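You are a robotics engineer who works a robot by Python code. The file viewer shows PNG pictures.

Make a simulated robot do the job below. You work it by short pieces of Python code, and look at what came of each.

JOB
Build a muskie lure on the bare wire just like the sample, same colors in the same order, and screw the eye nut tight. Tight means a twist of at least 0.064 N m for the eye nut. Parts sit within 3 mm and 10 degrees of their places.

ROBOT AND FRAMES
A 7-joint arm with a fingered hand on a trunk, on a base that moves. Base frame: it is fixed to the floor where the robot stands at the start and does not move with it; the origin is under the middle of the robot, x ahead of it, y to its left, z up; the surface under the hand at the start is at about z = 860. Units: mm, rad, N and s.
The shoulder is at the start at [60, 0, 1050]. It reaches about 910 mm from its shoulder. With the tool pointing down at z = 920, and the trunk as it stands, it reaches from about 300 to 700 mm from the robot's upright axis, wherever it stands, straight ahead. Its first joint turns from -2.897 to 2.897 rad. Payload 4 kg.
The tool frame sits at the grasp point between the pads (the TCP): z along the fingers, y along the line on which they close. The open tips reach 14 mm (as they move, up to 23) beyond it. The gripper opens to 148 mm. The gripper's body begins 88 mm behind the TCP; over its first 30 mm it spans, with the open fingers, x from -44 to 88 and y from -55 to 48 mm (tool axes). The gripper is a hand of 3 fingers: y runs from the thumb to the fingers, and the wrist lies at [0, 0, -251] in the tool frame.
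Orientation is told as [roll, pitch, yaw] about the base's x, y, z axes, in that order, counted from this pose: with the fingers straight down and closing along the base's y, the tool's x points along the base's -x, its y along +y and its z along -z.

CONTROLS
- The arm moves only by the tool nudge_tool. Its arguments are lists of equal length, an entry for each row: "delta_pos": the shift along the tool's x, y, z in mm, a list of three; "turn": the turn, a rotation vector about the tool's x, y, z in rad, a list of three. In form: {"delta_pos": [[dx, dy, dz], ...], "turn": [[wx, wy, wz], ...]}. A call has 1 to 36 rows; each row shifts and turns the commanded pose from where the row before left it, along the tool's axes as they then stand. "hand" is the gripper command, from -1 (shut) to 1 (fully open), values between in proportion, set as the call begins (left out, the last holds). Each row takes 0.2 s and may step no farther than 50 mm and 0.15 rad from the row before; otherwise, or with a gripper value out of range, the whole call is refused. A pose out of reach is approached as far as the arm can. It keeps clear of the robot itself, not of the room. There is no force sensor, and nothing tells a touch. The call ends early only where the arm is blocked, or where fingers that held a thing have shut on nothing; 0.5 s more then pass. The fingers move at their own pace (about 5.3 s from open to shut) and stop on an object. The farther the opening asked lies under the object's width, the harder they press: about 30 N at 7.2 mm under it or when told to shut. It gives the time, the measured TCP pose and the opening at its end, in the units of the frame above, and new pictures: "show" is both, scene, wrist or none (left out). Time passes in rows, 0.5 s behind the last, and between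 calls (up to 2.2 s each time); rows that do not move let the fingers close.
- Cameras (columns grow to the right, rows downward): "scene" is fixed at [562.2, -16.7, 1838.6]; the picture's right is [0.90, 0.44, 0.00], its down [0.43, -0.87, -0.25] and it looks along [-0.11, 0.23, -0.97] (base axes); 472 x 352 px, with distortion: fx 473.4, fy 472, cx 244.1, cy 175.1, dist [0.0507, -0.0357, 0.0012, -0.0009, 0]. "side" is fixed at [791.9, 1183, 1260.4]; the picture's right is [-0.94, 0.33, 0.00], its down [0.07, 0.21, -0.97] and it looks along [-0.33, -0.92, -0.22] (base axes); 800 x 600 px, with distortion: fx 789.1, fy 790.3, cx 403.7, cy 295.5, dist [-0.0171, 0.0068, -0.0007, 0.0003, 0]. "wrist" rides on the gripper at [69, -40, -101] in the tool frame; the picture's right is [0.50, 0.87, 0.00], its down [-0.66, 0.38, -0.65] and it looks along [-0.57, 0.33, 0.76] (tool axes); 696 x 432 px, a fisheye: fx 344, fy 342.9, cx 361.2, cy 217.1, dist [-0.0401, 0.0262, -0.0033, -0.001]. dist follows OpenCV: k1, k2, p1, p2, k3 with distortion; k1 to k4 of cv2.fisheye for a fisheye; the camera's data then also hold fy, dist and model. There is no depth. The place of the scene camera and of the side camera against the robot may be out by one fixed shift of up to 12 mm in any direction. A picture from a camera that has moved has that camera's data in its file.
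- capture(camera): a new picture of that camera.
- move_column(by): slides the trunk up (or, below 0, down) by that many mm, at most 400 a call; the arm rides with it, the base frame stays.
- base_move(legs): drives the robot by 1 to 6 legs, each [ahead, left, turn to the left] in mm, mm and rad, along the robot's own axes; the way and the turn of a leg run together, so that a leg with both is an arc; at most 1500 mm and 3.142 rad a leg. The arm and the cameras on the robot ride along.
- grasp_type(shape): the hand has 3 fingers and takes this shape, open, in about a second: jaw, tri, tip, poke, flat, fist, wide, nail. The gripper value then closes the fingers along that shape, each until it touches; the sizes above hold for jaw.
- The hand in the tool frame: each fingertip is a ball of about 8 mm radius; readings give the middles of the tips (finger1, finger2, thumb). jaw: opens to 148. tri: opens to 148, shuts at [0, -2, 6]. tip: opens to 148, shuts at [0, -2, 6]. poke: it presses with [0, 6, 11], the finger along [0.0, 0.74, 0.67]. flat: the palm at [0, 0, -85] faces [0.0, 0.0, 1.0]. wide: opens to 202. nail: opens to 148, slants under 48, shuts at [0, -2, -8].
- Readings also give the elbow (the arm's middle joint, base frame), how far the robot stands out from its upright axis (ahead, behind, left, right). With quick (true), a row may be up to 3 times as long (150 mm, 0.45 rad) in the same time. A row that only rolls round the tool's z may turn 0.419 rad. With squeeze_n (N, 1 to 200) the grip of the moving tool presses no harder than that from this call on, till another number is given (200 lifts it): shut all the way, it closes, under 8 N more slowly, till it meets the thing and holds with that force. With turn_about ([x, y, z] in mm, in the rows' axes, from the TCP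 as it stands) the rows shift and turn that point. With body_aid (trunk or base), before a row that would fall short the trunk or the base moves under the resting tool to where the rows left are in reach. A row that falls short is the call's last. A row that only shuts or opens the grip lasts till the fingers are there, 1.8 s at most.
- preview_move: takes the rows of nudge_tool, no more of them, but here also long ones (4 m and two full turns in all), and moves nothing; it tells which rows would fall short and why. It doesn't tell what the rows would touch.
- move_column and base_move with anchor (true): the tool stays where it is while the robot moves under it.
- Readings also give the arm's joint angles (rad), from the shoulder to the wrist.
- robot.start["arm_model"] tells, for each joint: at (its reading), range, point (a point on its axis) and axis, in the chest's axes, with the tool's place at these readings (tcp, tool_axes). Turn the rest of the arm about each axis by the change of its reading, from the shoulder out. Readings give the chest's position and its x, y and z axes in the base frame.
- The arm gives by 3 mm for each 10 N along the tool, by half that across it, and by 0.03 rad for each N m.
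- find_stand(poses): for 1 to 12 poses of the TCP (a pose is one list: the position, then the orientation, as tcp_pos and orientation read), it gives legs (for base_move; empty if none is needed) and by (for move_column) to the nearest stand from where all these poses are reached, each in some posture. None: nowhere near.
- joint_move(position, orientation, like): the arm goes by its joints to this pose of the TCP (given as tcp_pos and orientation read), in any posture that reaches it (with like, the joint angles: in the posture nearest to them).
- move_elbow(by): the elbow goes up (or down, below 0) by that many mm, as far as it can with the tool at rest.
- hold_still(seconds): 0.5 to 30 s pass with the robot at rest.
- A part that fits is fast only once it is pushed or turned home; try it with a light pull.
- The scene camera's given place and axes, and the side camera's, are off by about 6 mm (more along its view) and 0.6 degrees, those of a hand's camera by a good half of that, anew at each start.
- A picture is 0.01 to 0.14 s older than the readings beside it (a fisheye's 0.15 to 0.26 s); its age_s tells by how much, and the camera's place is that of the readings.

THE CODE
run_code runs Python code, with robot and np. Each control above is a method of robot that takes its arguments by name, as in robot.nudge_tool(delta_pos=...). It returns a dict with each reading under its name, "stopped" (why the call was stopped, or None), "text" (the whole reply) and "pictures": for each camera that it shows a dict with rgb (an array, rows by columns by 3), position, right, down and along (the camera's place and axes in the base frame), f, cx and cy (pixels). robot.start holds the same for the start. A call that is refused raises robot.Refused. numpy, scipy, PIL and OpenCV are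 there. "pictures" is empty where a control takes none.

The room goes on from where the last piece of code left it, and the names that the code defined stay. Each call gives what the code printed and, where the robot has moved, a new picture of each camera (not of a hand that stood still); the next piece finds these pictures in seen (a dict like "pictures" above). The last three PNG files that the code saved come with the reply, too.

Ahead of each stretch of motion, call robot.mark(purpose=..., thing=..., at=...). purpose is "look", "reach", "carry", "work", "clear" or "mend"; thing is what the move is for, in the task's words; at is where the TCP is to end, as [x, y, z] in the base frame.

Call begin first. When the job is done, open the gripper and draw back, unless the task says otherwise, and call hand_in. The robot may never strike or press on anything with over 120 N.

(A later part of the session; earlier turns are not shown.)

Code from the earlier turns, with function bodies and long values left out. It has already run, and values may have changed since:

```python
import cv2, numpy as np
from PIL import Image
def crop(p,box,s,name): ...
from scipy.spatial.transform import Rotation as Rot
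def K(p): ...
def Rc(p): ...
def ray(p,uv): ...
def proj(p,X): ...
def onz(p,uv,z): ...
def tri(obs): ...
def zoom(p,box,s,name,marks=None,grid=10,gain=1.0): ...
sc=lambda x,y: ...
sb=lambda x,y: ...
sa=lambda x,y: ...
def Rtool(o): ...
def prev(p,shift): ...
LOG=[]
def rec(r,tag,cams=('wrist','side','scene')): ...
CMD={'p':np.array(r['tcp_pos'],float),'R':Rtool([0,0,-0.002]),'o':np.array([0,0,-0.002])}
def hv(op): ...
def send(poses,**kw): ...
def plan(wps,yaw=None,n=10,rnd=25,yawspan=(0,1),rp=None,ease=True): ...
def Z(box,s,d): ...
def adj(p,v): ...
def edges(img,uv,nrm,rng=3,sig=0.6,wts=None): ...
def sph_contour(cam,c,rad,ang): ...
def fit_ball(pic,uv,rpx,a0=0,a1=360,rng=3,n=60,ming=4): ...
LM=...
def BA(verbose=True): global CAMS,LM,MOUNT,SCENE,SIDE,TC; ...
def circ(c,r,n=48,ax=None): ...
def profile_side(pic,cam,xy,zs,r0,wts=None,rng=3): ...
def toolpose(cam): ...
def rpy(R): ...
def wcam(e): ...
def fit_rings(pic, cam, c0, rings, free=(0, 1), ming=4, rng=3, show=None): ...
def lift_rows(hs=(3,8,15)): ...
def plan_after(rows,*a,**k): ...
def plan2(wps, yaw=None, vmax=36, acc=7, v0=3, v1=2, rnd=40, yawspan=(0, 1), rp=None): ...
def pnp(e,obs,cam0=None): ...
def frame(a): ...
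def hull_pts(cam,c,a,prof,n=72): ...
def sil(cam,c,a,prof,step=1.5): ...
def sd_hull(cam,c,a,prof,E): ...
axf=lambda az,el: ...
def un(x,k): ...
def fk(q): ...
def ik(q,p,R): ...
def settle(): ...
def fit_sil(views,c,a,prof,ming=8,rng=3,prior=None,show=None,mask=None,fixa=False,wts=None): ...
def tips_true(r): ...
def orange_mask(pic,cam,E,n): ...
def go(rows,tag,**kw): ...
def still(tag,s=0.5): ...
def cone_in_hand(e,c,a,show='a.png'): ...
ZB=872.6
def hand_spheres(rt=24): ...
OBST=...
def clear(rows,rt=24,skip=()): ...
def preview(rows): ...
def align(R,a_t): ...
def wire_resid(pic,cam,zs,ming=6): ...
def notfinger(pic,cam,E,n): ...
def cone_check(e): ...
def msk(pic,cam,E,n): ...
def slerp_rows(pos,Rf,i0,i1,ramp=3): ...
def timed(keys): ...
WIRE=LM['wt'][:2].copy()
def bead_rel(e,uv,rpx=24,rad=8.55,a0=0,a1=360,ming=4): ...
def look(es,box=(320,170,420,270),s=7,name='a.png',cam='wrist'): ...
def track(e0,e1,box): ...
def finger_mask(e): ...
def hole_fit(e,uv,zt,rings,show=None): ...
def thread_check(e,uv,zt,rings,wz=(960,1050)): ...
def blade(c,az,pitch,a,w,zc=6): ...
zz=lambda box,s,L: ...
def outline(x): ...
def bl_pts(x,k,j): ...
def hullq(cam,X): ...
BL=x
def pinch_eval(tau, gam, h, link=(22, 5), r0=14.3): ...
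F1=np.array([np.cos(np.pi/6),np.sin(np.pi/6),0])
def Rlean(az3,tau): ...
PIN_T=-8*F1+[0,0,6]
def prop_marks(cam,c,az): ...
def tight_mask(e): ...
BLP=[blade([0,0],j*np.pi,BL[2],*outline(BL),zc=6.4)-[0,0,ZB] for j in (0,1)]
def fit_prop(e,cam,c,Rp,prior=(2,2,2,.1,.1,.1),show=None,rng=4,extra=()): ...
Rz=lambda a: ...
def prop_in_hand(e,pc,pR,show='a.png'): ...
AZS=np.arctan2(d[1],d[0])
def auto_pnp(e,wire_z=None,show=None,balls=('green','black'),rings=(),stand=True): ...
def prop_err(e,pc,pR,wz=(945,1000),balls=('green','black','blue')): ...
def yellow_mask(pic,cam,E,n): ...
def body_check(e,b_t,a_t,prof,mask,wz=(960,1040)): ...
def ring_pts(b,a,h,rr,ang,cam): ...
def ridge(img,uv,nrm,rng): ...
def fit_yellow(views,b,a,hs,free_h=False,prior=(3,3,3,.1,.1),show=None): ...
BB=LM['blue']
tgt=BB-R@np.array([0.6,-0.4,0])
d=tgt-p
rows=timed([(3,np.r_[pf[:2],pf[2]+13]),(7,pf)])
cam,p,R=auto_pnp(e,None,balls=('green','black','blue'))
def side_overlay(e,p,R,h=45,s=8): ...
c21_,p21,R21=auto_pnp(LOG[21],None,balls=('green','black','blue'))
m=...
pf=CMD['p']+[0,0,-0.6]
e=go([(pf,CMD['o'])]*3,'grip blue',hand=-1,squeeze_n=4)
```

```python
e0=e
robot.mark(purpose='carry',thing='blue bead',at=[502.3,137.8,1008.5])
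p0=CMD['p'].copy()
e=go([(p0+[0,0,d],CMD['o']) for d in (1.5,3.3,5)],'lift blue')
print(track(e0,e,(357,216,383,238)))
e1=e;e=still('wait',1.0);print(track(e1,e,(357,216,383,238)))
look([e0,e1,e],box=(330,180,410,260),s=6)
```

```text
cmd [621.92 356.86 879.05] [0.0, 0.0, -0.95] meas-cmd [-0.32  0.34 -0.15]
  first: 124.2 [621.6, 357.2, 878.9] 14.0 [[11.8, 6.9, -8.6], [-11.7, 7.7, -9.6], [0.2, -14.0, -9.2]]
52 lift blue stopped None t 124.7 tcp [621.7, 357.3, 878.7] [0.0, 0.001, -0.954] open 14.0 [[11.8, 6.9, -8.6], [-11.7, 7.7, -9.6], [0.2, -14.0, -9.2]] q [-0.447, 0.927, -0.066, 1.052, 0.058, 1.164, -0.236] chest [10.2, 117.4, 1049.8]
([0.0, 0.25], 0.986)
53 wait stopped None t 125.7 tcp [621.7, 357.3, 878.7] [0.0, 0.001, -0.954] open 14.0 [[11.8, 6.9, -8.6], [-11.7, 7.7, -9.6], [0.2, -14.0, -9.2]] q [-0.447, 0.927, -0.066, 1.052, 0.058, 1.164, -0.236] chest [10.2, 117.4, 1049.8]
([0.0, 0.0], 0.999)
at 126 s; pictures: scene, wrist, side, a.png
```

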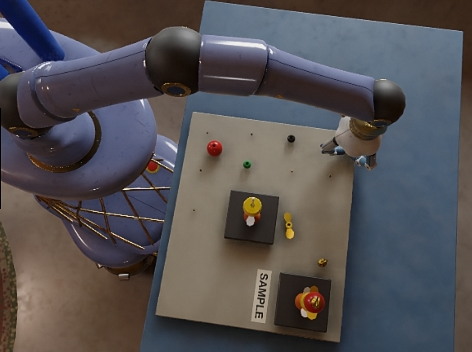

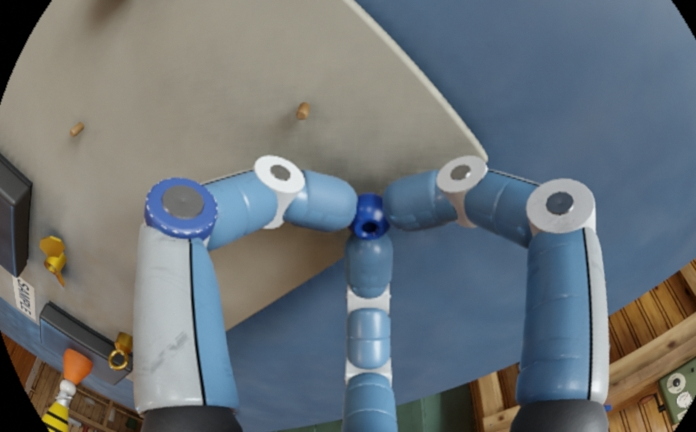

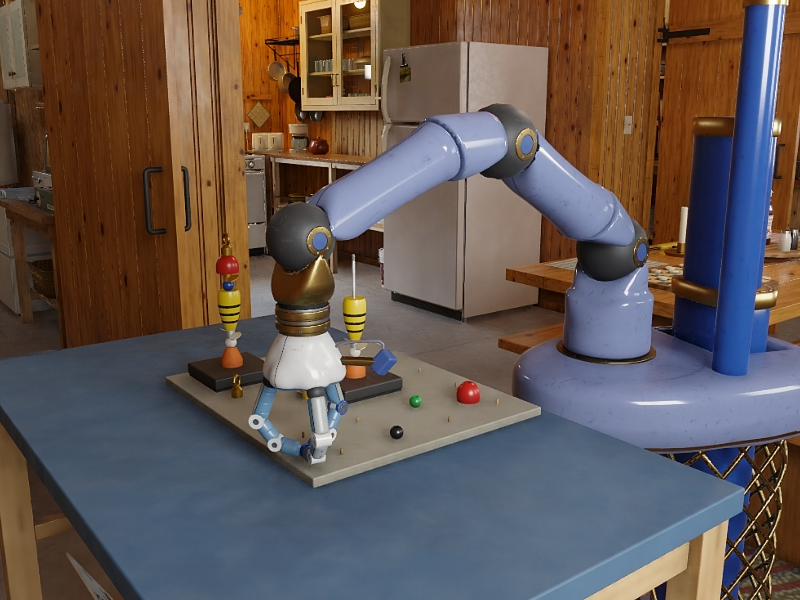

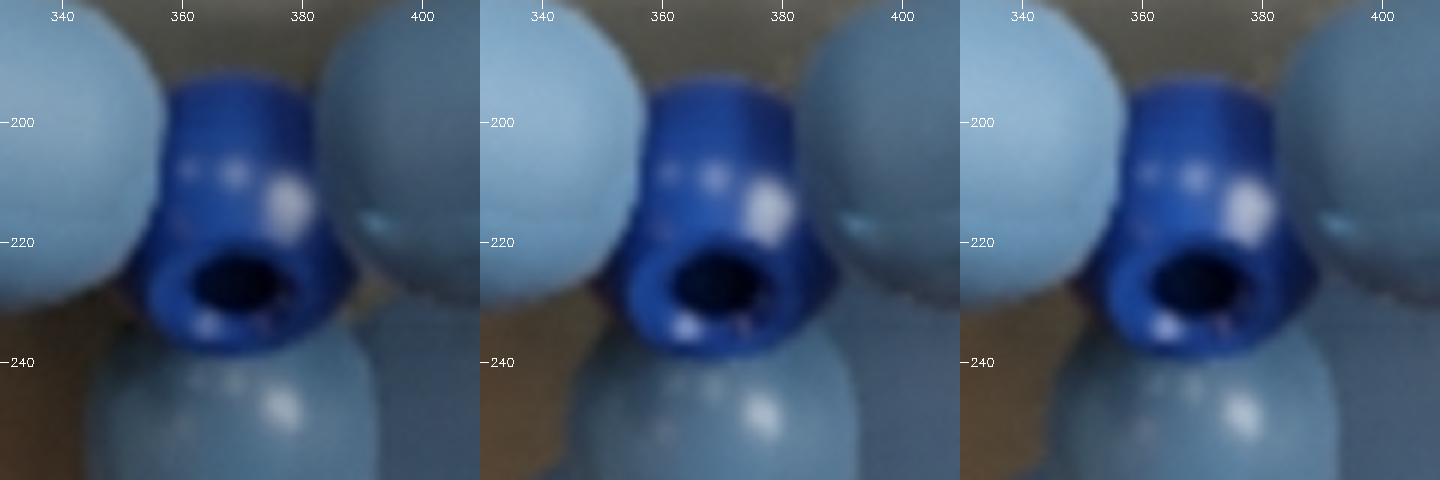

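```python
hc=hole_fit(e,(369.3,229),-13.5,[(0,4.9,0,360)],show='b.png');print(hc)
Rf=Rtool([0,0,-0.95])
pf=np.r_[WIRE-(Rf@hc)[:2]-[0.5,-0.3],1077.5];print(pf)
rows=plan2([np.r_[CMD['p'][:2],935],np.r_[560,243,1085],np.r_[pf[:2]+[5,9],1103],pf],vmax=30,acc=6,rnd=50,v1=2)
print(len(rows),clear(rows,rt=14));print([np.round(r_[0]).tolist() for r_ in rows[-8:]])
```

```text
[  0.98  -1.17 -13.5 ]
[ 503.07  137.99 1077.5 ]
19 {'wire': (2.7, 18), 'sample': (115.1, 18), 'sprop1': (174.5, 18), 'sprop2': (126.2, 18), 'yellow': (40.1, 18), 'red': (207.8, 0), 'green': (150.6, 0), 'black': (67.9, 0), 'blue': (-4.9, 1), 'pA': (209.3, 18), 'pB': (226.2, 18), 'pC': (153.0, 0), 'pD': (76.4, 0), 'pE': (39.5, 0), 'pF': (244.3, 0), 'pG': (11.3, 0), 'board': (-8.3, 0), 'stand': (125.8, 0)}
[[551.0, 227.0, 1084.0], [538.0, 202.0, 1093.0], [524.0, 177.0, 1097.0], [512.0, 155.0, 1098.0], [506.0, 143.0, 1092.0], [504.0, 140.0, 1083.0], [503.0, 139.0, 1079.0], [503.0, 138.0, 1078.0]]
at 126 s; pictures: b.png
```

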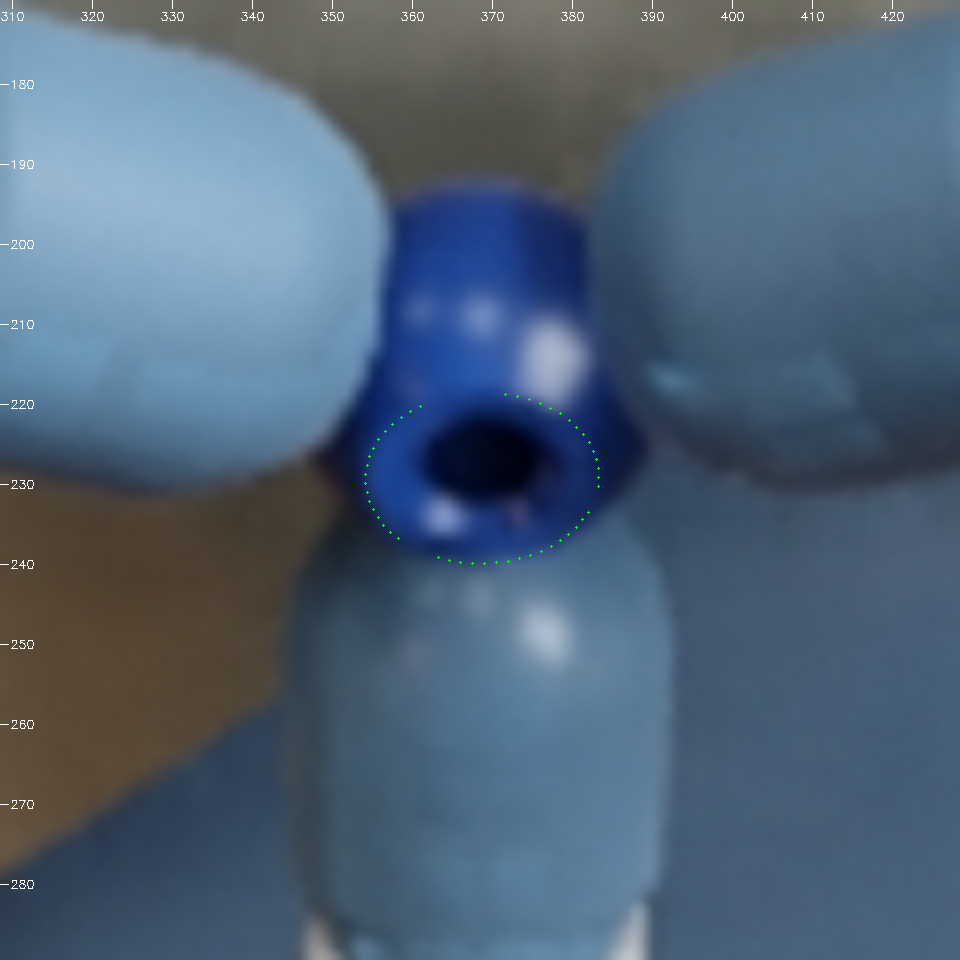

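```python
OBST.pop('blue');e0=e
e=go(rows,'blue over wire')
print(track(e0,e,(357,216,383,238)))
for i in (22,24,25,26,27): print(i,hole_fit(LOG[i],(370.5,231.3),-14,[(0,4.9,0,360)]))
err,p,hc=thread_check(e,(368.7,229.2),-13.2,[(0,4.9,0,360)],wz=(1012,1050))
```

```text
cmd [ 503.07  137.99 1077.5 ] [0.0, 0.0, -0.95] meas-cmd [ 1.23  0.01 -1.4 ]
  first: 129.8 [504.3, 138.0, 1076.1] 13.7 [[11.7, 6.0, -8.3], [-11.8, 6.1, -8.9], [0.0, -14.7, -8.7]]
54 blue over wire stopped None t 130.3 tcp [504.4, 138.1, 1076.3] [0.0, 0.001, -0.954] open 13.7 [[11.7, 6.0, -8.3], [-11.8, 6.1, -8.9], [0.0, -14.7, -8.7]] q [-0.164, 0.23, -0.136, 1.587, 0.031, 1.326, -0.595] chest [10.1, 117.3, 1049.8]
([-1.5, -0.375], 0.913)
22 [  0.46  -0.4  -14.  ]
24 [  0.45  -0.3  -14.  ]
25 [  0.67  -0.46 -14.  ]
26 [  0.67  -0.46 -14.  ]
27 [  0.61  -0.48 -14.  ]
pnp 62 0 rms 0.41 tool [ 503.72  136.92 1075.93] [0.0005, -0.0003, -0.955] minus cmd [ 0.65 -1.08 -1.57]
hole in tool [  0.47  -1.5  -13.2 ] err [ 0.17 -1.38]
at 130 s; pictures: scene, wrist, side, a.png
```

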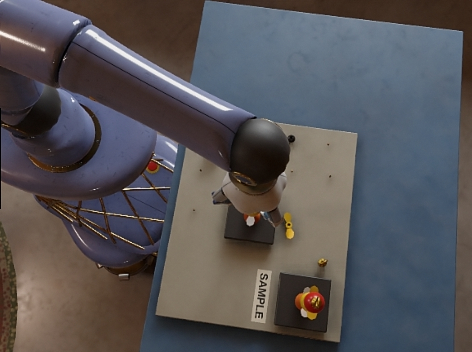

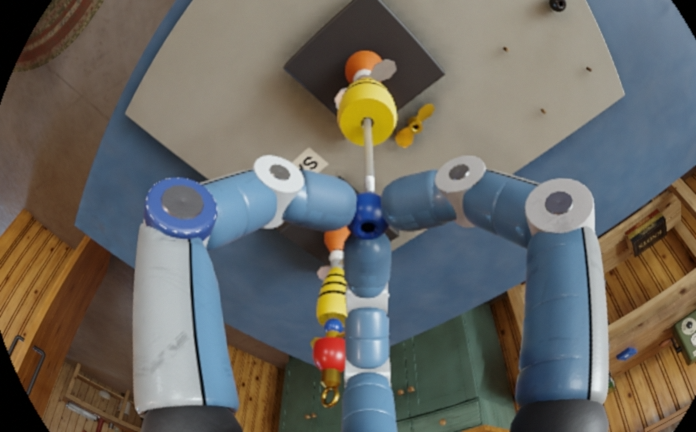

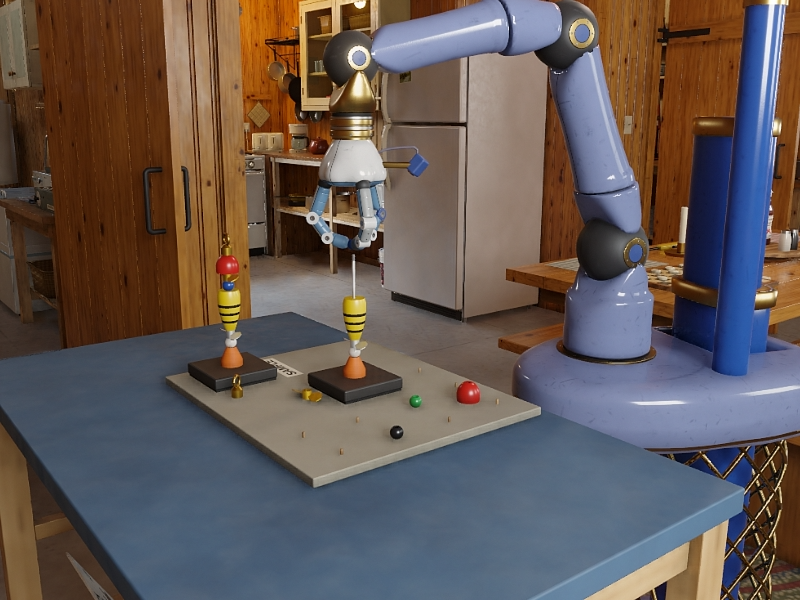

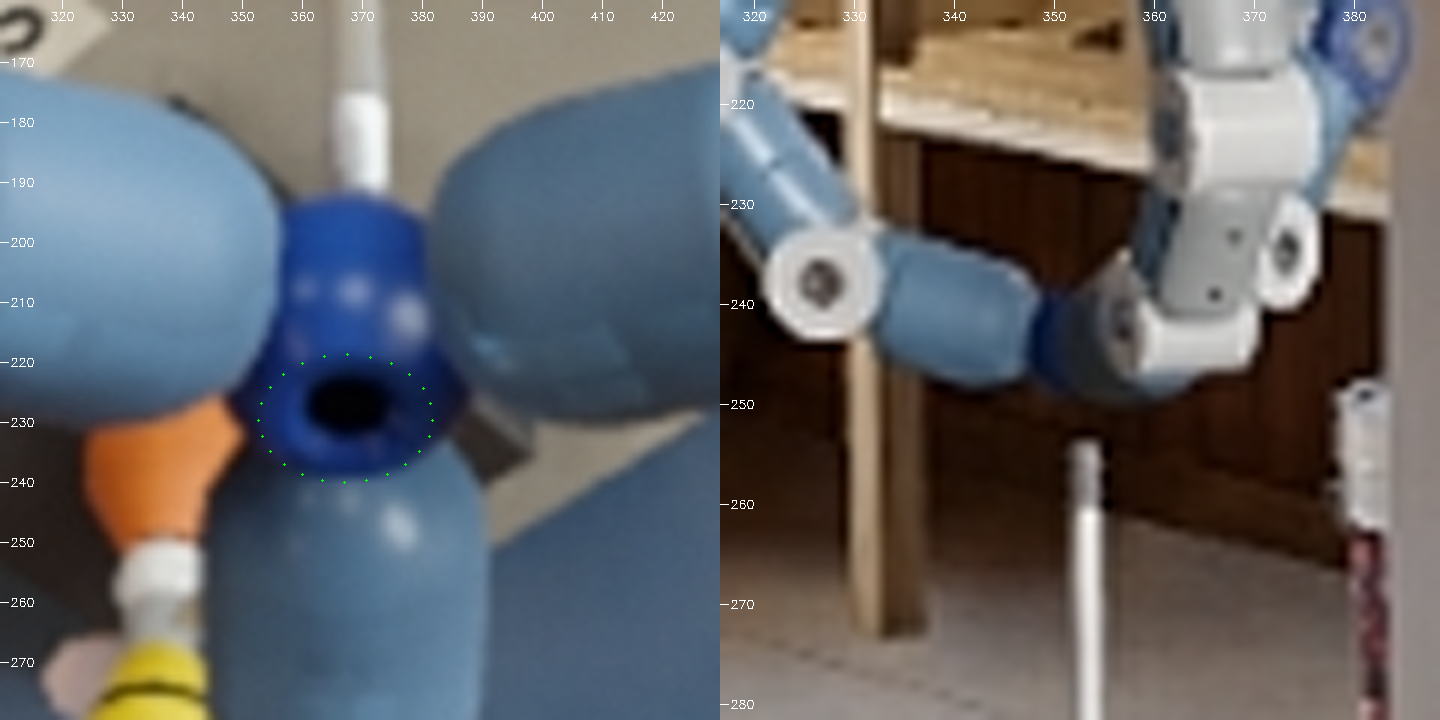

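```python
e0=e
rows=timed([(3,CMD['p']+[-0.05,1.1,-5.4])])
e=go(rows,'blue at tip')
print(track(e0,e,(357,216,383,238)))
err,p,hc=thread_check(e,(367.5,229.2),-13.2,[(0,4.9,0,360)],wz=(1012,1050))
```

```text
cmd [ 503.02  139.09 1072.1 ] [0.0, 0.0, -0.95] meas-cmd [-0.82  1.11 -0.5 ]
  first: 131.2 [502.2, 140.2, 1071.6] 13.7 [[11.7, 6.0, -8.3], [-11.8, 6.1, -8.9], [0.0, -14.7, -8.7]]
55 blue at tip stopped None t 131.7 tcp [502.1, 140.1, 1071.6] [0.0, 0.001, -0.954] open 13.7 [[11.7, 6.0, -8.3], [-11.8, 6.1, -8.9], [0.0, -14.7, -8.7]] q [-0.168, 0.23, -0.133, 1.604, 0.031, 1.311, -0.59] chest [10.1, 117.3, 1049.8]
([0.0, 0.0], 0.997)
pnp 57 0 rms 0.39 tool [ 503.45  139.09 1070.41] [-0.0001, 0.0007, -0.9544] minus cmd [ 0.43  0.   -1.69]
hole in tool [  0.54  -1.48 -13.2 ] err [-0.11  0.87]
at 132 s; pictures: scene, wrist, side, a.png
```

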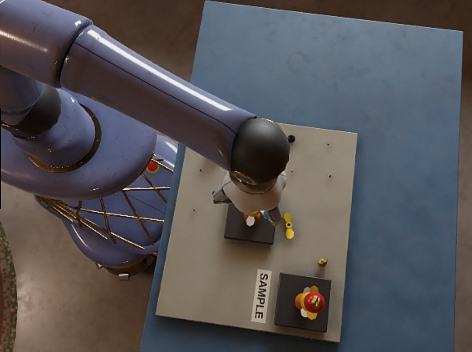

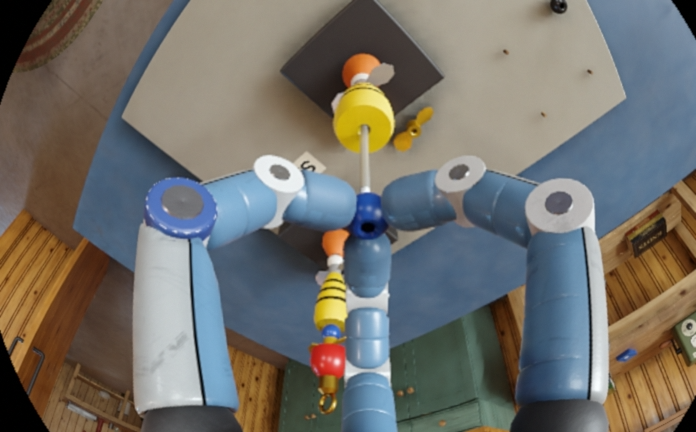

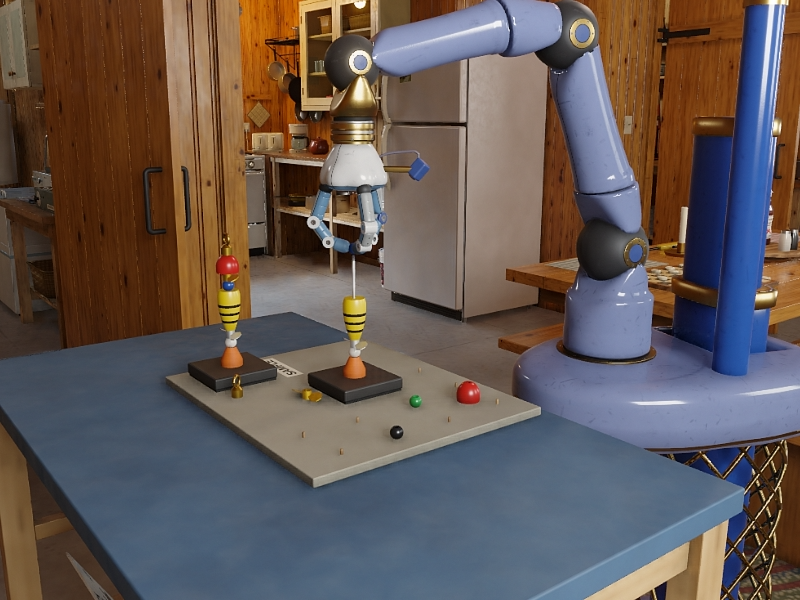

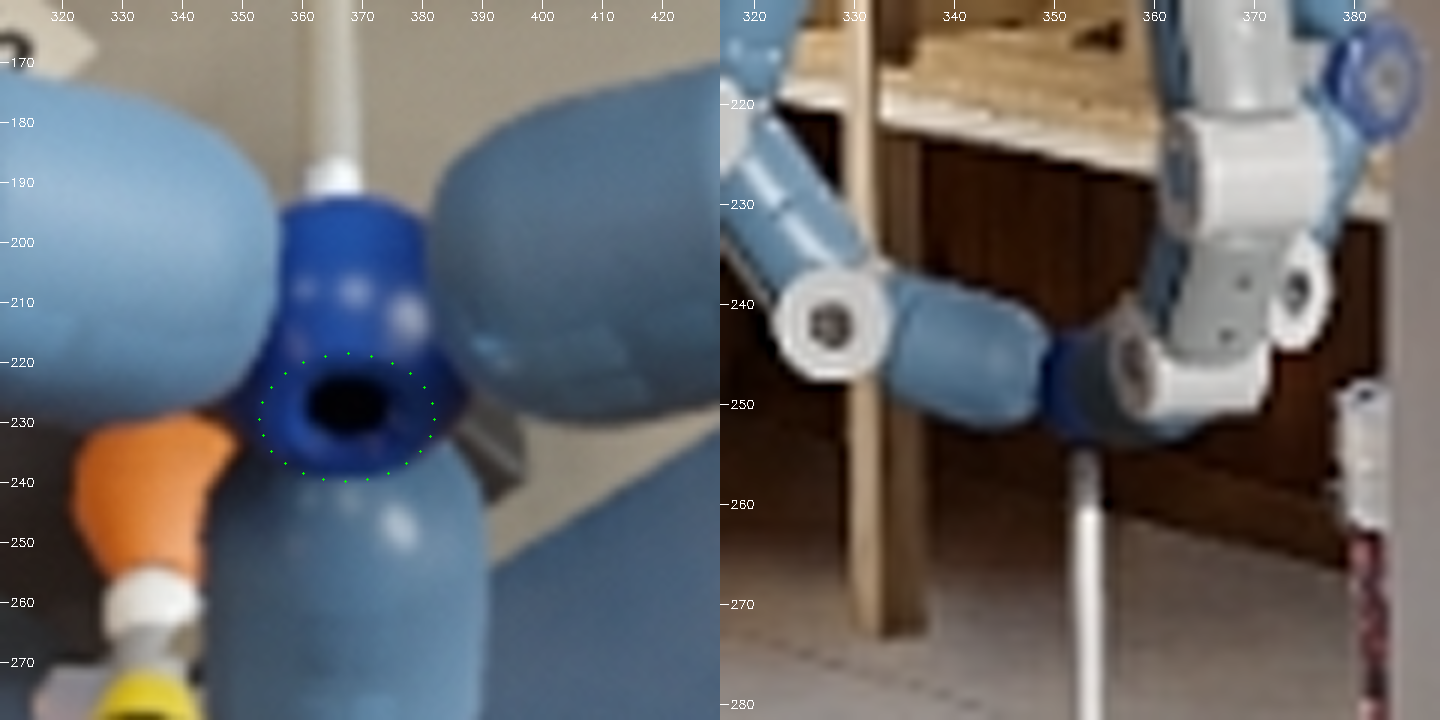

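```python
e0=e;p0=CMD['p'].copy()
rows=[(p0+[0.1*min(1,d/1.),-0.25*min(1,d/1.),-d],CMD['o']) for d in (1,2.5,4.5,7,10,13,16,19)]
e=go(rows,'blue threading')
cam,p,R=auto_pnp(e,(1012,1035))
Image.fromarray(np.hstack([zoom(e['wrist'],(310,160,430,280),6,None),zoom(e['side'],(317,220,389,292),10,None)])).save('a.png')
```

```text
cmd [ 503.12  138.84 1053.1 ] [0.0, 0.0, -0.95] meas-cmd [-0.82 -0.14 -0.7 ]
  first: 133.6 [502.3, 138.7, 1052.4] 13.9 [[11.9, 7.2, -9.4], [-11.8, 6.1, -8.9], [-0.4, -14.5, -9.0]]
56 blue threading stopped None t 134.1 tcp [502.3, 138.6, 1052.6] [0.0, 0.001, -0.954] open 13.9 [[13.1, 6.2, -8.7], [-11.8, 6.1, -8.9], [-0.4, -14.5, -9.0]] q [-0.164, 0.241, -0.133, 1.646, 0.033, 1.257, -0.593] chest [10.1, 117.2, 1049.8]
pnp 58 1 rms 0.42 tool [ 503.36  138.02 1052.18] [0.0008, -0.0002, -0.9536] minus cmd [ 0.24 -0.82 -0.92]
at 134 s; pictures: scene, wrist, side, a.png
```

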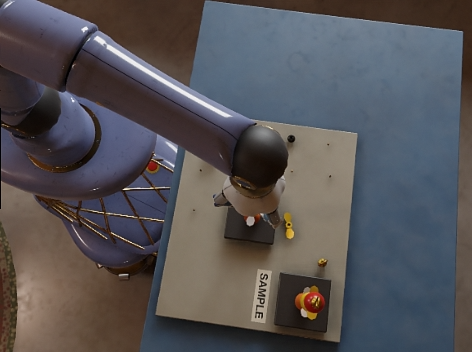

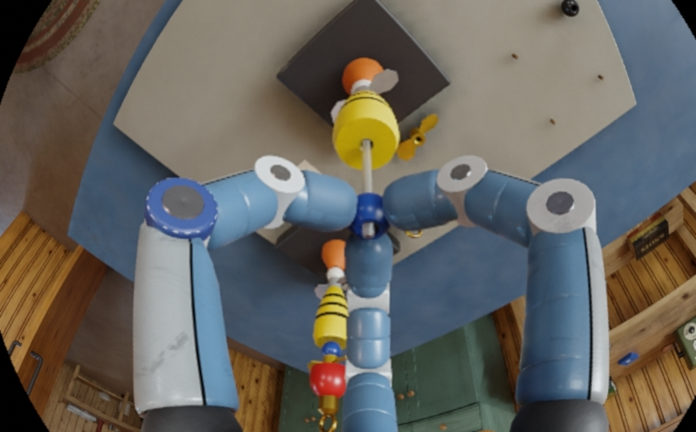

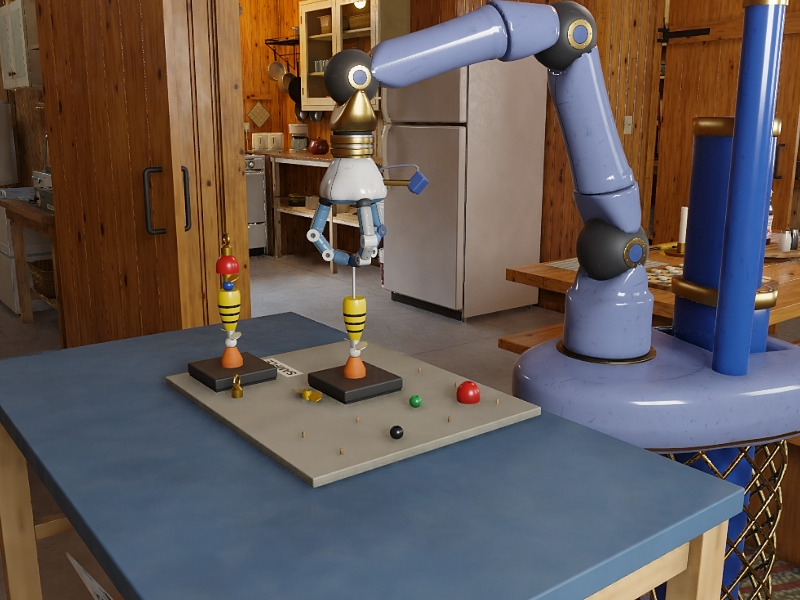

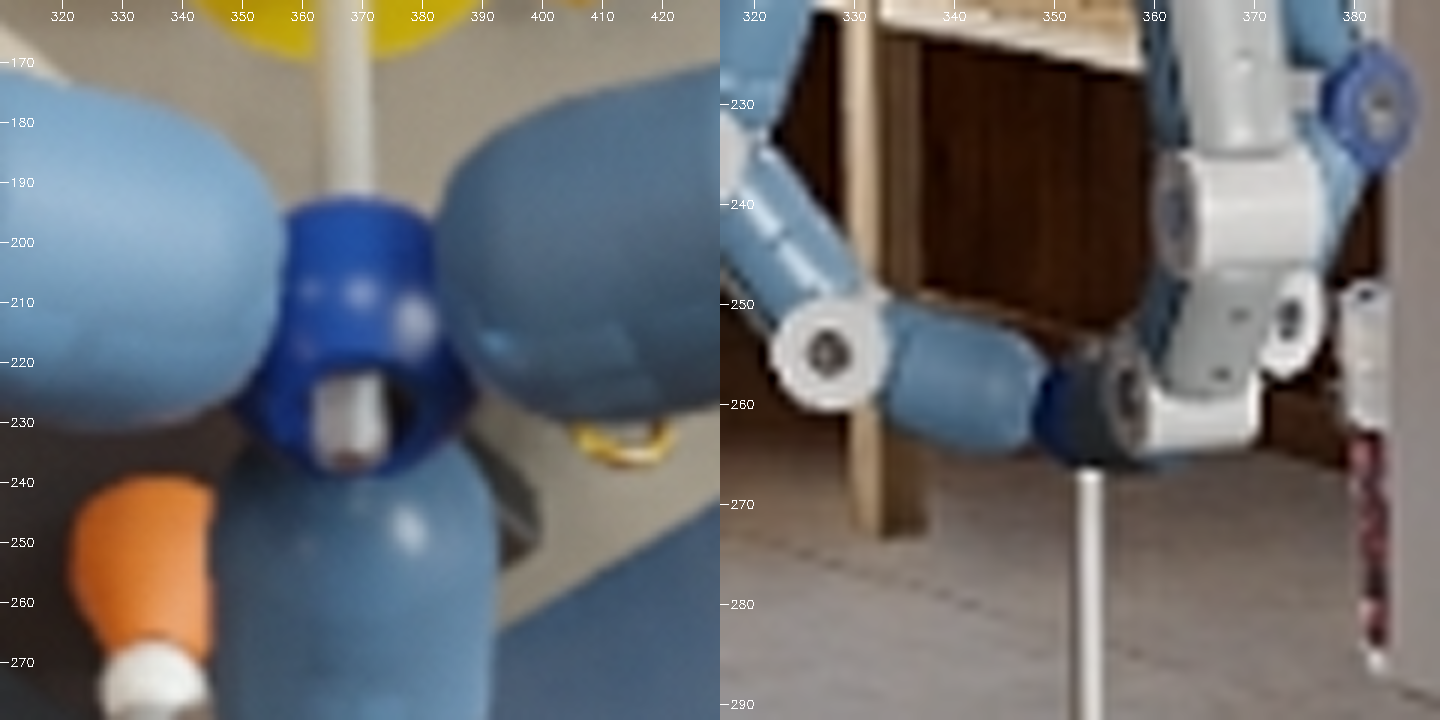

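```python
pf=CMD['p']+[0,0,-(p[2]-1009.6)]
rows=plan2([pf],vmax=10,acc=3,v0=3,v1=1.5);print([round(r_[0][2],1) for r_ in rows])
e=go(rows,'blue seated')
cam,p,R=auto_pnp(e,(1030,1055))
Image.fromarray(np.hstack([zoom(e['wrist'],(310,130,460,280),5,None),zoom(e['side'],(317,245,392,320),10,None)])).save('a.png')
print(BL);print(np.round(BLP[0],1).tolist());print(PIN_T,F1)
```

```text
[np.float64(1050.6), np.float64(1047.2), np.float64(1041.8), np.float64(1033.5), np.float64(1025.3), np.float64(1018.2), np.float64(1014.0), np.float64(1011.8), np.float64(1010.5)]
cmd [ 503.12  138.84 1010.52] [0.0, 0.0, -0.95] meas-cmd [ 0.18 -0.94 -1.12]
  first: 136.3 [503.3, 137.9, 1009.4] 14.0 [[13.1, 6.2, -8.7], [-11.9, 6.9, -9.5], [-0.4, -14.5, -9.0]]
57 blue seated stopped None t 136.8 tcp [503.3, 137.9, 1009.5] [0.0, 0.001, -0.954] open 14.0 [[13.1, 6.2, -8.7], [-11.9, 6.9, -9.5], [-0.4, -14.5, -9.0]] q [-0.159, 0.276, -0.127, 1.735, 0.038, 1.133, -0.599] chest [10.1, 117.3, 1049.8]
pnp 39 1 rms 0.48 tool [ 504.3   137.98 1009.22] [-0.0001, 0.0005, -0.9535] minus cmd [ 1.18 -0.86 -1.3 ]
[  1.05   2.14   0.49   6.    16.04  24.01  27.07   3.91   8.89   6.6   -0.     6.47 455.63 310.74 575.92 156.4 ]
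[[6.0, 3.5, 8.2], [16.0, 7.8, 10.6], [24.0, 5.8, 9.5], [27.1, -0.0, 6.4], [27.1, 0.0, 6.4], [24.0, -5.8, 3.3], [16.0, -7.8, 2.2], [6.0, -3.5, 4.6]]
[-6.93 -4.    6.  ] [0.87 0.5  0.  ]
at 137 s; pictures: scene, wrist, side, a.png
```

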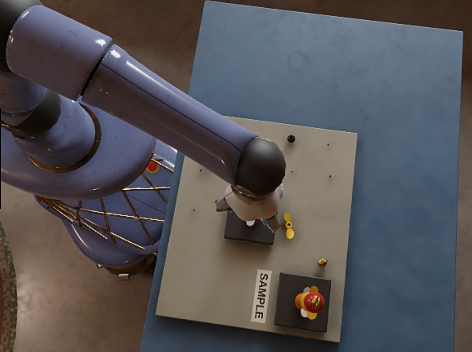

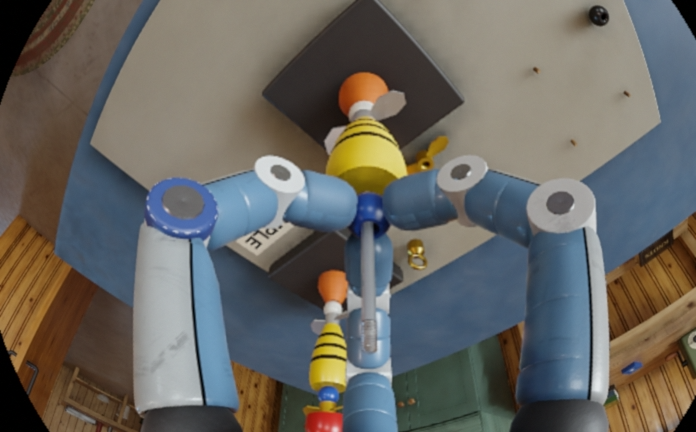

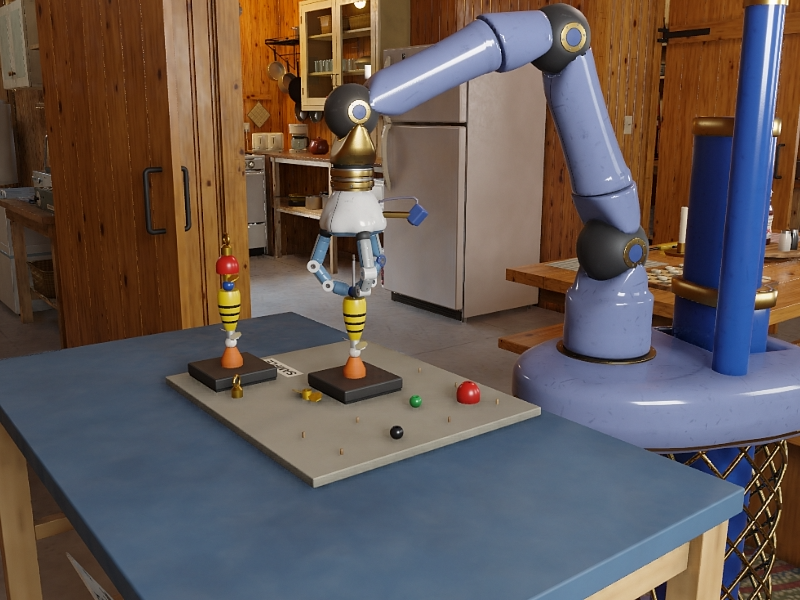

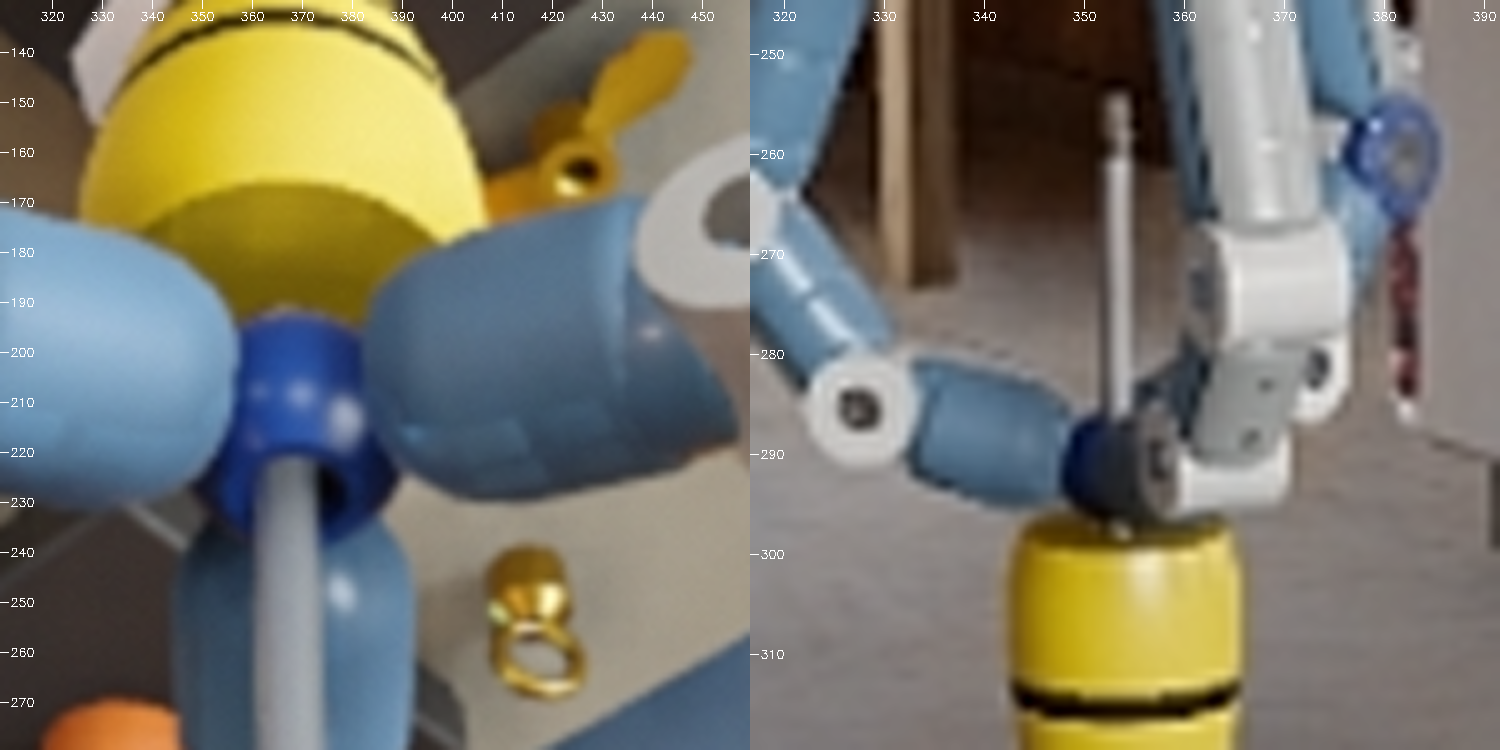

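```python
GH=np.array([575.92,156.4,ZB]);GAZ=np.degrees(BL[1]);print(GAZ)
def finger_pts(rt,rts=None):
    S=[]
    for j,a in enumerate(np.radians([30,150,270])):
        r_=rt if rts is None else rts[j]
        d=np.array([np.cos(a),np.sin(a),0]);l=np.array([-np.sin(a),np.cos(a),0]);tip=d*r_+[0,0,6];kn=d*(r_+15.7)+[0,0,-8.8];pj=d*(42+.55*r_)+[0,0,-40]
        for t in np.linspace(0,1,8):S.append([*(tip*(1-t)+kn*t),8+min(1,t*3),j,t==0])
        for t in np.linspace(0,1,8):S.append([*(kn*(1-t)+pj*t),9.5+t,j,0])
        for s in (-10.5,10.5):
            for b_ in np.radians(np.arange(0,360,30)):S.append([*(kn+s*l+8.5*(d*np.cos(b_)+np.array([0,0,np.sin(b_)]))),0.3,j,0])
    return np.array(S,float)
def blade_cloud(c,az):
    o=[]
    for B in BLP:
        m=B.mean(0)
        for a_,b_ in zip(B,np.roll(B,-1,0)):
            for t in np.linspace(0,1,8):
                for s in np.linspace(0,1,8):o.append(m+s*(a_*(1-t)+b_*t-m))
    return c+np.array(o)@Rz(np.radians(az)).T
def fclear(p,R,rt,c,az):
    S=finger_pts(rt);X=p+S[:,:3]@R.T;L=(X[:,:2]-WIRE)@np.array([[.95,-.312],[.312,.95]]);ds=np.linalg.norm(np.maximum(0,np.c_[np.abs(L)-50,X[:,2]-892.5]),axis=1)-S[:,3]
    db=np.linalg.norm(X[:,None]-blade_cloud(c,az)[None],axis=2).min(1)-S[:,3]-.5
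    dh=np.hypot(np.maximum(0,np.linalg.norm(X[:,:2]-c[:2],axis=1)-6.5),np.maximum(0,X[:,2]-c[2]-12))-S[:,3]
    f=lambda d:[round(float(d[S[:,4]==j].min()),1) for j in range(3)]
    return dict(stand=f(ds),blade=f(db),hub=f(dh),tipz=(X[S[:,5]==1,2]-ZB).round(1).tolist())
nS=axf(AZS-np.pi/2,0);print(nS,(GH[:2]-WIRE)@nS[:2]-50)
def Rlean2(az3,tau):
    a=np.radians(az3);f=np.array([np.cos(a),np.sin(a),0])
    return Rot.from_rotvec(np.cross(f,[0,0,1.])*np.radians(tau)).as_matrix()@Rtool([0,0,a-np.radians(30)])
PIN_T2=PIN_T*[-1,1,1]
for dl in (-8,-4,0,4):
  for tau in (0,6):
    Rc_=Rot.from_rotvec(np.cross([0,0,1.],nS)*np.radians(tau)).as_matrix()@Rtool([0,0,np.radians(GAZ+dl-270)])
    pc_=GH+[0,0,16.3]-Rc_@[0,0,6];print(dl,tau,fclear(pc_,Rc_,13,GH,GAZ))
for s in (0,10,15,20,25):
    c=GH+s*nS;az3=GAZ-23+180;Rg=Rlean2(az3,8);pg=c+[0,0,9]-.8*axf(np.radians(az3),0)-Rg@PIN_T2;print(s,fclear(pg,Rg,20,c,GAZ))
```

```text
122.40777703446865
[0.95 0.31 0.  ] 25.975426942966934
-8 0 {'stand': [29.9, 0.5, 12.3], 'blade': [0.3, 6.1, 1.1], 'hub': [-0.2, -0.2, -0.2], 'tipz': [16.3, 16.3, 16.3]}
-8 6 {'stand': [29.8, 2.4, 13.5], 'blade': [-0.6, 7.0, 1.2], 'hub': [-0.9, 0.4, -0.1], 'tipz': [15.1, 17.4, 16.4]}
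-4 0 {'stand': [30.2, 1.2, 10.2], 'blade': [0.9, 5.8, 0.7], 'hub': [-0.2, -0.2, -0.2], 'tipz': [16.3, 16.3, 16.3]}
-4 6 {'stand': [30.1, 3.1, 11.7], 'blade': [-0.0, 6.7, 0.9], 'hub': [-0.9, 0.4, -0.1], 'tipz': [15.0, 17.3, 16.5]}
0 0 {'stand': [30.5, 2.1, 8.3], 'blade': [1.5, 5.6, 0.2], 'hub': [-0.2, -0.2, -0.2], 'tipz': [16.3, 16.3, 16.3]}
0 6 {'stand': [30.4, 3.9, 10.0], 'blade': [0.6, 6.4, 0.6], 'hub': [-0.9, 0.3, -0.0], 'tipz': [15.0, 17.3, 16.6]}
4 0 {'stand': [30.7, 2.4, 6.6], 'blade': [2.0, 5.3, -0.2], 'hub': [-0.2, -0.2, -0.2], 'tipz': [16.3, 16.3, 16.3]}
4 6 {'stand': [30.6, 4.8, 8.6], 'blade': [1.2, 6.1, 0.2], 'hub': [-0.9, 0.3, 0.0], 'tipz': [15.0, 17.2, 16.7]}
0 {'stand': [35.5, 8.9, -8.6], 'blade': [4.7, 2.2, 0.5], 'hub': [3.0, 12.4, 3.0], 'tipz': [8.7, 12.9, 8.7]}
10 {'stand': [45.5, 18.6, -1.8], 'blade': [4.7, 2.2, 0.5], 'hub': [3.0, 12.4, 3.0], 'tipz': [8.7, 12.9, 8.7]}
15 {'stand': [50.5, 23.5, -0.3], 'blade': [4.7, 2.2, 0.5], 'hub': [3.0, 12.4, 3.0], 'tipz': [8.7, 12.9, 8.7]}
20 {'stand': [55.5, 28.5, 4.7], 'blade': [4.7, 2.2, 0.5], 'hub': [3.0, 12.4, 3.0], 'tipz': [8.7, 12.9, 8.7]}
25 {'stand': [60.5, 33.5, 9.4], 'blade': [4.7, 2.2, 0.5], 'hub': [3.0, 12.4, 3.0], 'tipz': [8.7, 12.9, 8.7]}
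at 137 s; pictures: none, as the robot has not moved
```

```python
OBST['bluew']=(np.array(WIRE),1014,1015,8.6);OBST['silverw']=(np.array(WIRE),941,942,28);OBST['nut']=(np.array([665.,115.]),873,900,10)
robot.mark(purpose='clear',thing='blue bead',at=[503,138.5,1045])
r=send([(CMD['p'],CMD['o'])],hand=hv(27));print(r['opening'],r['fingertips'])
assert r['opening']>21
rows=timed([(4,np.r_[WIRE+[0.3,0.5],1045])])
r=send(rows,hand=hv(46));print(r['opening'],r['fingertips'])
r=robot.grasp_type(shape='jaw');r['cmd']=(CMD['p'].copy(),CMD['o'].copy());e=rec(r,'blue released')
Rcage=Rot.from_rotvec(np.cross([0,0,1.],nS)*np.radians(3.5)).as_matrix()@Rtool([0,0,np.radians(GAZ-1-270)])
pcage=GH+[0,0,16.7]-Rcage@[0,0,6];print(pcage,rpy(Rcage),fclear(pcage,Rcage,13.3,GH,GAZ))
ph=pcage+[0,0,14]
pos=timed([(5,np.r_[WIRE+[3,1],1092]),(10,np.r_[ph[:2]-12*nS[:2],1090]),(14,np.r_[ph[:2]+8*nS[:2],1035]),(21,np.r_[ph[:2]+3*nS[:2],935]),(25,ph)])
rows=slerp_rows(pos,Rcage,0,14)
print(preview(rows))
sv=dict(CMD)
for i,r_ in enumerate(rows):
    rt=max(13,80-14*.2*(i+1));c=clear([r_],rt);k=sorted(c,key=lambda k:c[k][0])[:3];print(i,np.round(r_[0]),round(r_[1][2],2),round(rt),[(q,c[q][0]) for q in k]);CMD.update(p=r_[0],o=r_[1],R=Rtool(r_[1]))
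CMD.update(sv)
```

```text
cmd [ 503.12  138.84 1010.52] [0.0, 0.0, -0.95] meas-cmd [ 0.18 -0.84 -1.12]
26.5 [[17.8, 9.7, -10.2], [-18.2, 9.5, -8.5], [0.3, -21.0, -9.2]]
cmd [ 502.35  138.3  1045.  ] [0.0, 0.0, -0.95] meas-cmd [ 1.15 -0.1   1.1 ]
48.1 [[26.5, 14.8, -8.7], [-27.0, 15.7, -7.9], [-0.7, -30.9, -7.9]]
58 blue released stopped None t 140.3 tcp [503.3, 138.2, 1045.7] [0.0, 0.001, -0.954] open 139.0 [[68.0, 39.4, 6.2], [-67.7, 39.2, 6.2], [-0.5, -80.2, 6.7]] q [-0.159, 0.244, -0.127, 1.665, 0.031, 1.236, -0.593] chest [10.1, 117.3, 1049.8]
[576.27 156.52 895.29] [-0.01 -0.06 -2.59] {'stand': [30.7, 3.0, 9.8], 'blade': [1.1, 6.6, 0.9], 'hub': [-0.2, 0.6, 0.4], 'tipz': [15.9, 17.3, 16.9]}
max step 18.389763275938417 0.12648390579611662
every row is in reach
fingertips at the last pose, as now bent (base frame): [[659.0, 158.0, 898.0], [538.0, 85.0, 907.0], [534.0, 227.0, 904.0]]
0 [ 502.  138. 1050.] -0.99 77 [('yellow', 57.8), ('wire', 60.3), ('bluew', 62.6)]
1 [ 503.  138. 1062.] -1.08 74 [('yellow', 58.1), ('bluew', 62.2), ('wire', 62.3)]
2 [ 503.  138. 1075.] -1.2 72 [('wire', 59.1), ('yellow', 62.2), ('bluew', 65.3)]
3 [ 504.  139. 1087.] -1.33 69 [('wire', 56.3), ('yellow', 68.5), ('bluew', 70.7)]
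4 [ 505.  139. 1092.] -1.46 66 [('wire', 54.6), ('yellow', 73.6), ('bluew', 75.2)]
5 [ 511.  140. 1092.] -1.58 63 [('wire', 47.0), ('yellow', 71.1), ('bluew', 72.3)]
6 [ 524.  143. 1092.] -1.71 60 [('wire', 34.1), ('yellow', 63.9), ('bluew', 64.4)]
7 [ 539.  146. 1091.] -1.83 58 [('wire', 24.4), ('yellow', 59.2), ('bluew', 59.4)]
8 [ 555.  150. 1091.] -1.96 55 [('wire', 22.6), ('yellow', 58.3), ('bluew', 58.4)]
9 [ 565.  153. 1090.] -2.09 52 [('wire', 28.1), ('yellow', 60.3), ('bluew', 60.7)]
10 [ 572.  155. 1084.] -2.21 49 [('wire', 37.9), ('yellow', 63.8), ('bluew', 64.7)]
11 [ 578.  157. 1069.] -2.34 46 [('wire', 46.7), ('yellow', 61.7), ('bluew', 64.3)]
12 [ 582.  158. 1051.] -2.47 44 [('yellow', 52.4), ('wire', 54.0), ('bluew', 56.2)]
13 [ 584.  159. 1035.] -2.55 41 [('yellow', 43.9), ('bluew', 49.0), ('wire', 50.2)]
14 [ 584.  159. 1020.] -2.59 38 [('yellow', 38.0), ('bluew', 43.6), ('wire', 47.8)]
15 [ 583.  159. 1004.] -2.59 35 [('yellow', 34.4), ('bluew', 41.4), ('wire', 47.5)]
16 [583. 159. 988.] -2.59 32 [('yellow', 33.3), ('silverw', 39.8), ('bluew', 40.8)]
17 [582. 158. 972.] -2.59 30 [('silverw', 32.5), ('yellow', 32.7), ('wire', 39.8)]
18 [581. 158. 958.] -2.59 27 [('silverw', 26.7), ('yellow', 32.1), ('wire', 38.5)]
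19 [580. 158. 945.] -2.59 24 [('silverw', 22.7), ('yellow', 31.4), ('wire', 37.6)]
20 [579. 157. 935.] -2.59 21 [('silverw', 21.3), ('yellow', 30.2), ('stand', 30.3)]
21 [578. 157. 926.] -2.59 18 [('silverw', 20.3), ('stand', 22.6), ('yellow', 25.7)]
22 [577. 157. 918.] -2.59 16 [('stand', 16.0), ('silverw', 19.1), ('yellow', 22.3)]
23 [577. 157. 912.] -2.59 13 [('stand', 12.3), ('silverw', 18.2), ('yellow', 20.5)]
24 [576. 157. 909.] -2.59 13 [('stand', 10.5), ('silverw', 17.7), ('yellow', 20.0)]
at 140 s; pictures: scene, wrist, side
```

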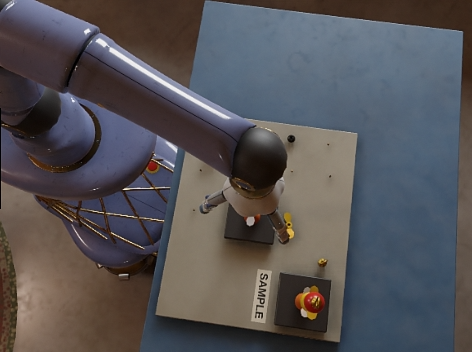

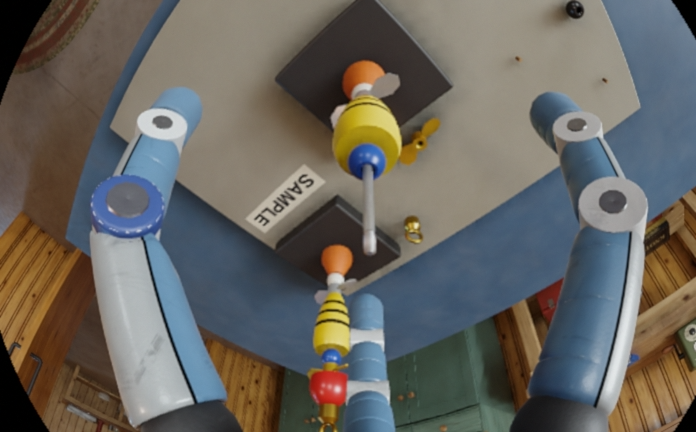

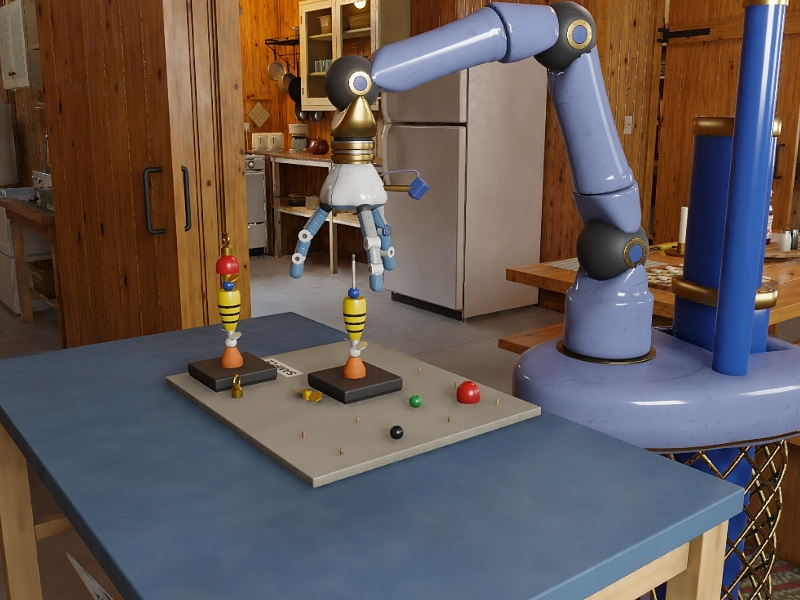

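```python
robot.mark(purpose='reach',thing='gold prop',at=pcage.round(1).tolist())
e=go(rows,'hover gold',hand=hv(12),squeeze_n=10)
cam,p,R=auto_pnp(e,None,balls=('green','black'),show='b.png')
gc,gR=fit_prop(e,cam,GH,Rz(np.radians(GAZ)),prior=(2,2,.01,.001,.001,.1),show='a.png');print(gc,np.degrees(np.arctan2(gR[1,0],gR[0,0])))
```

```text
cmd [576.27 156.52 909.29] [-0.0139, -0.0595, -2.593] meas-cmd [-0.77  0.98  0.11]
  first: 145.8 [575.5, 157.5, 909.4] 11.7 [[12.2, 6.6, 5.8], [-12.6, 5.4, 6.1], [-0.5, -14.1, 5.9]]
59 hover gold stopped None t 146.3 tcp [575.5, 157.6, 909.4] [-0.014, -0.061, -2.595] open 11.7 [[12.2, 6.6, 5.8], [-12.6, 5.4, 6.1], [-0.5, -14.1, 5.9]] q [-0.326, 0.661, -0.354, 1.494, 0.225, 1.086, 0.946] chest [10.2, 117.3, 1049.7]
pnp 58 1 rms 0.49 tool [574.3  154.94 907.42] [-0.0148, -0.0603, -2.594] minus cmd [-1.96 -1.57 -1.87]
prop fit n [50, 0, 23] rms 0.38
[576.28 156.3  872.6 ] 121.35582090138772
at 146 s; pictures: scene, wrist, side, b.png, a.png
```

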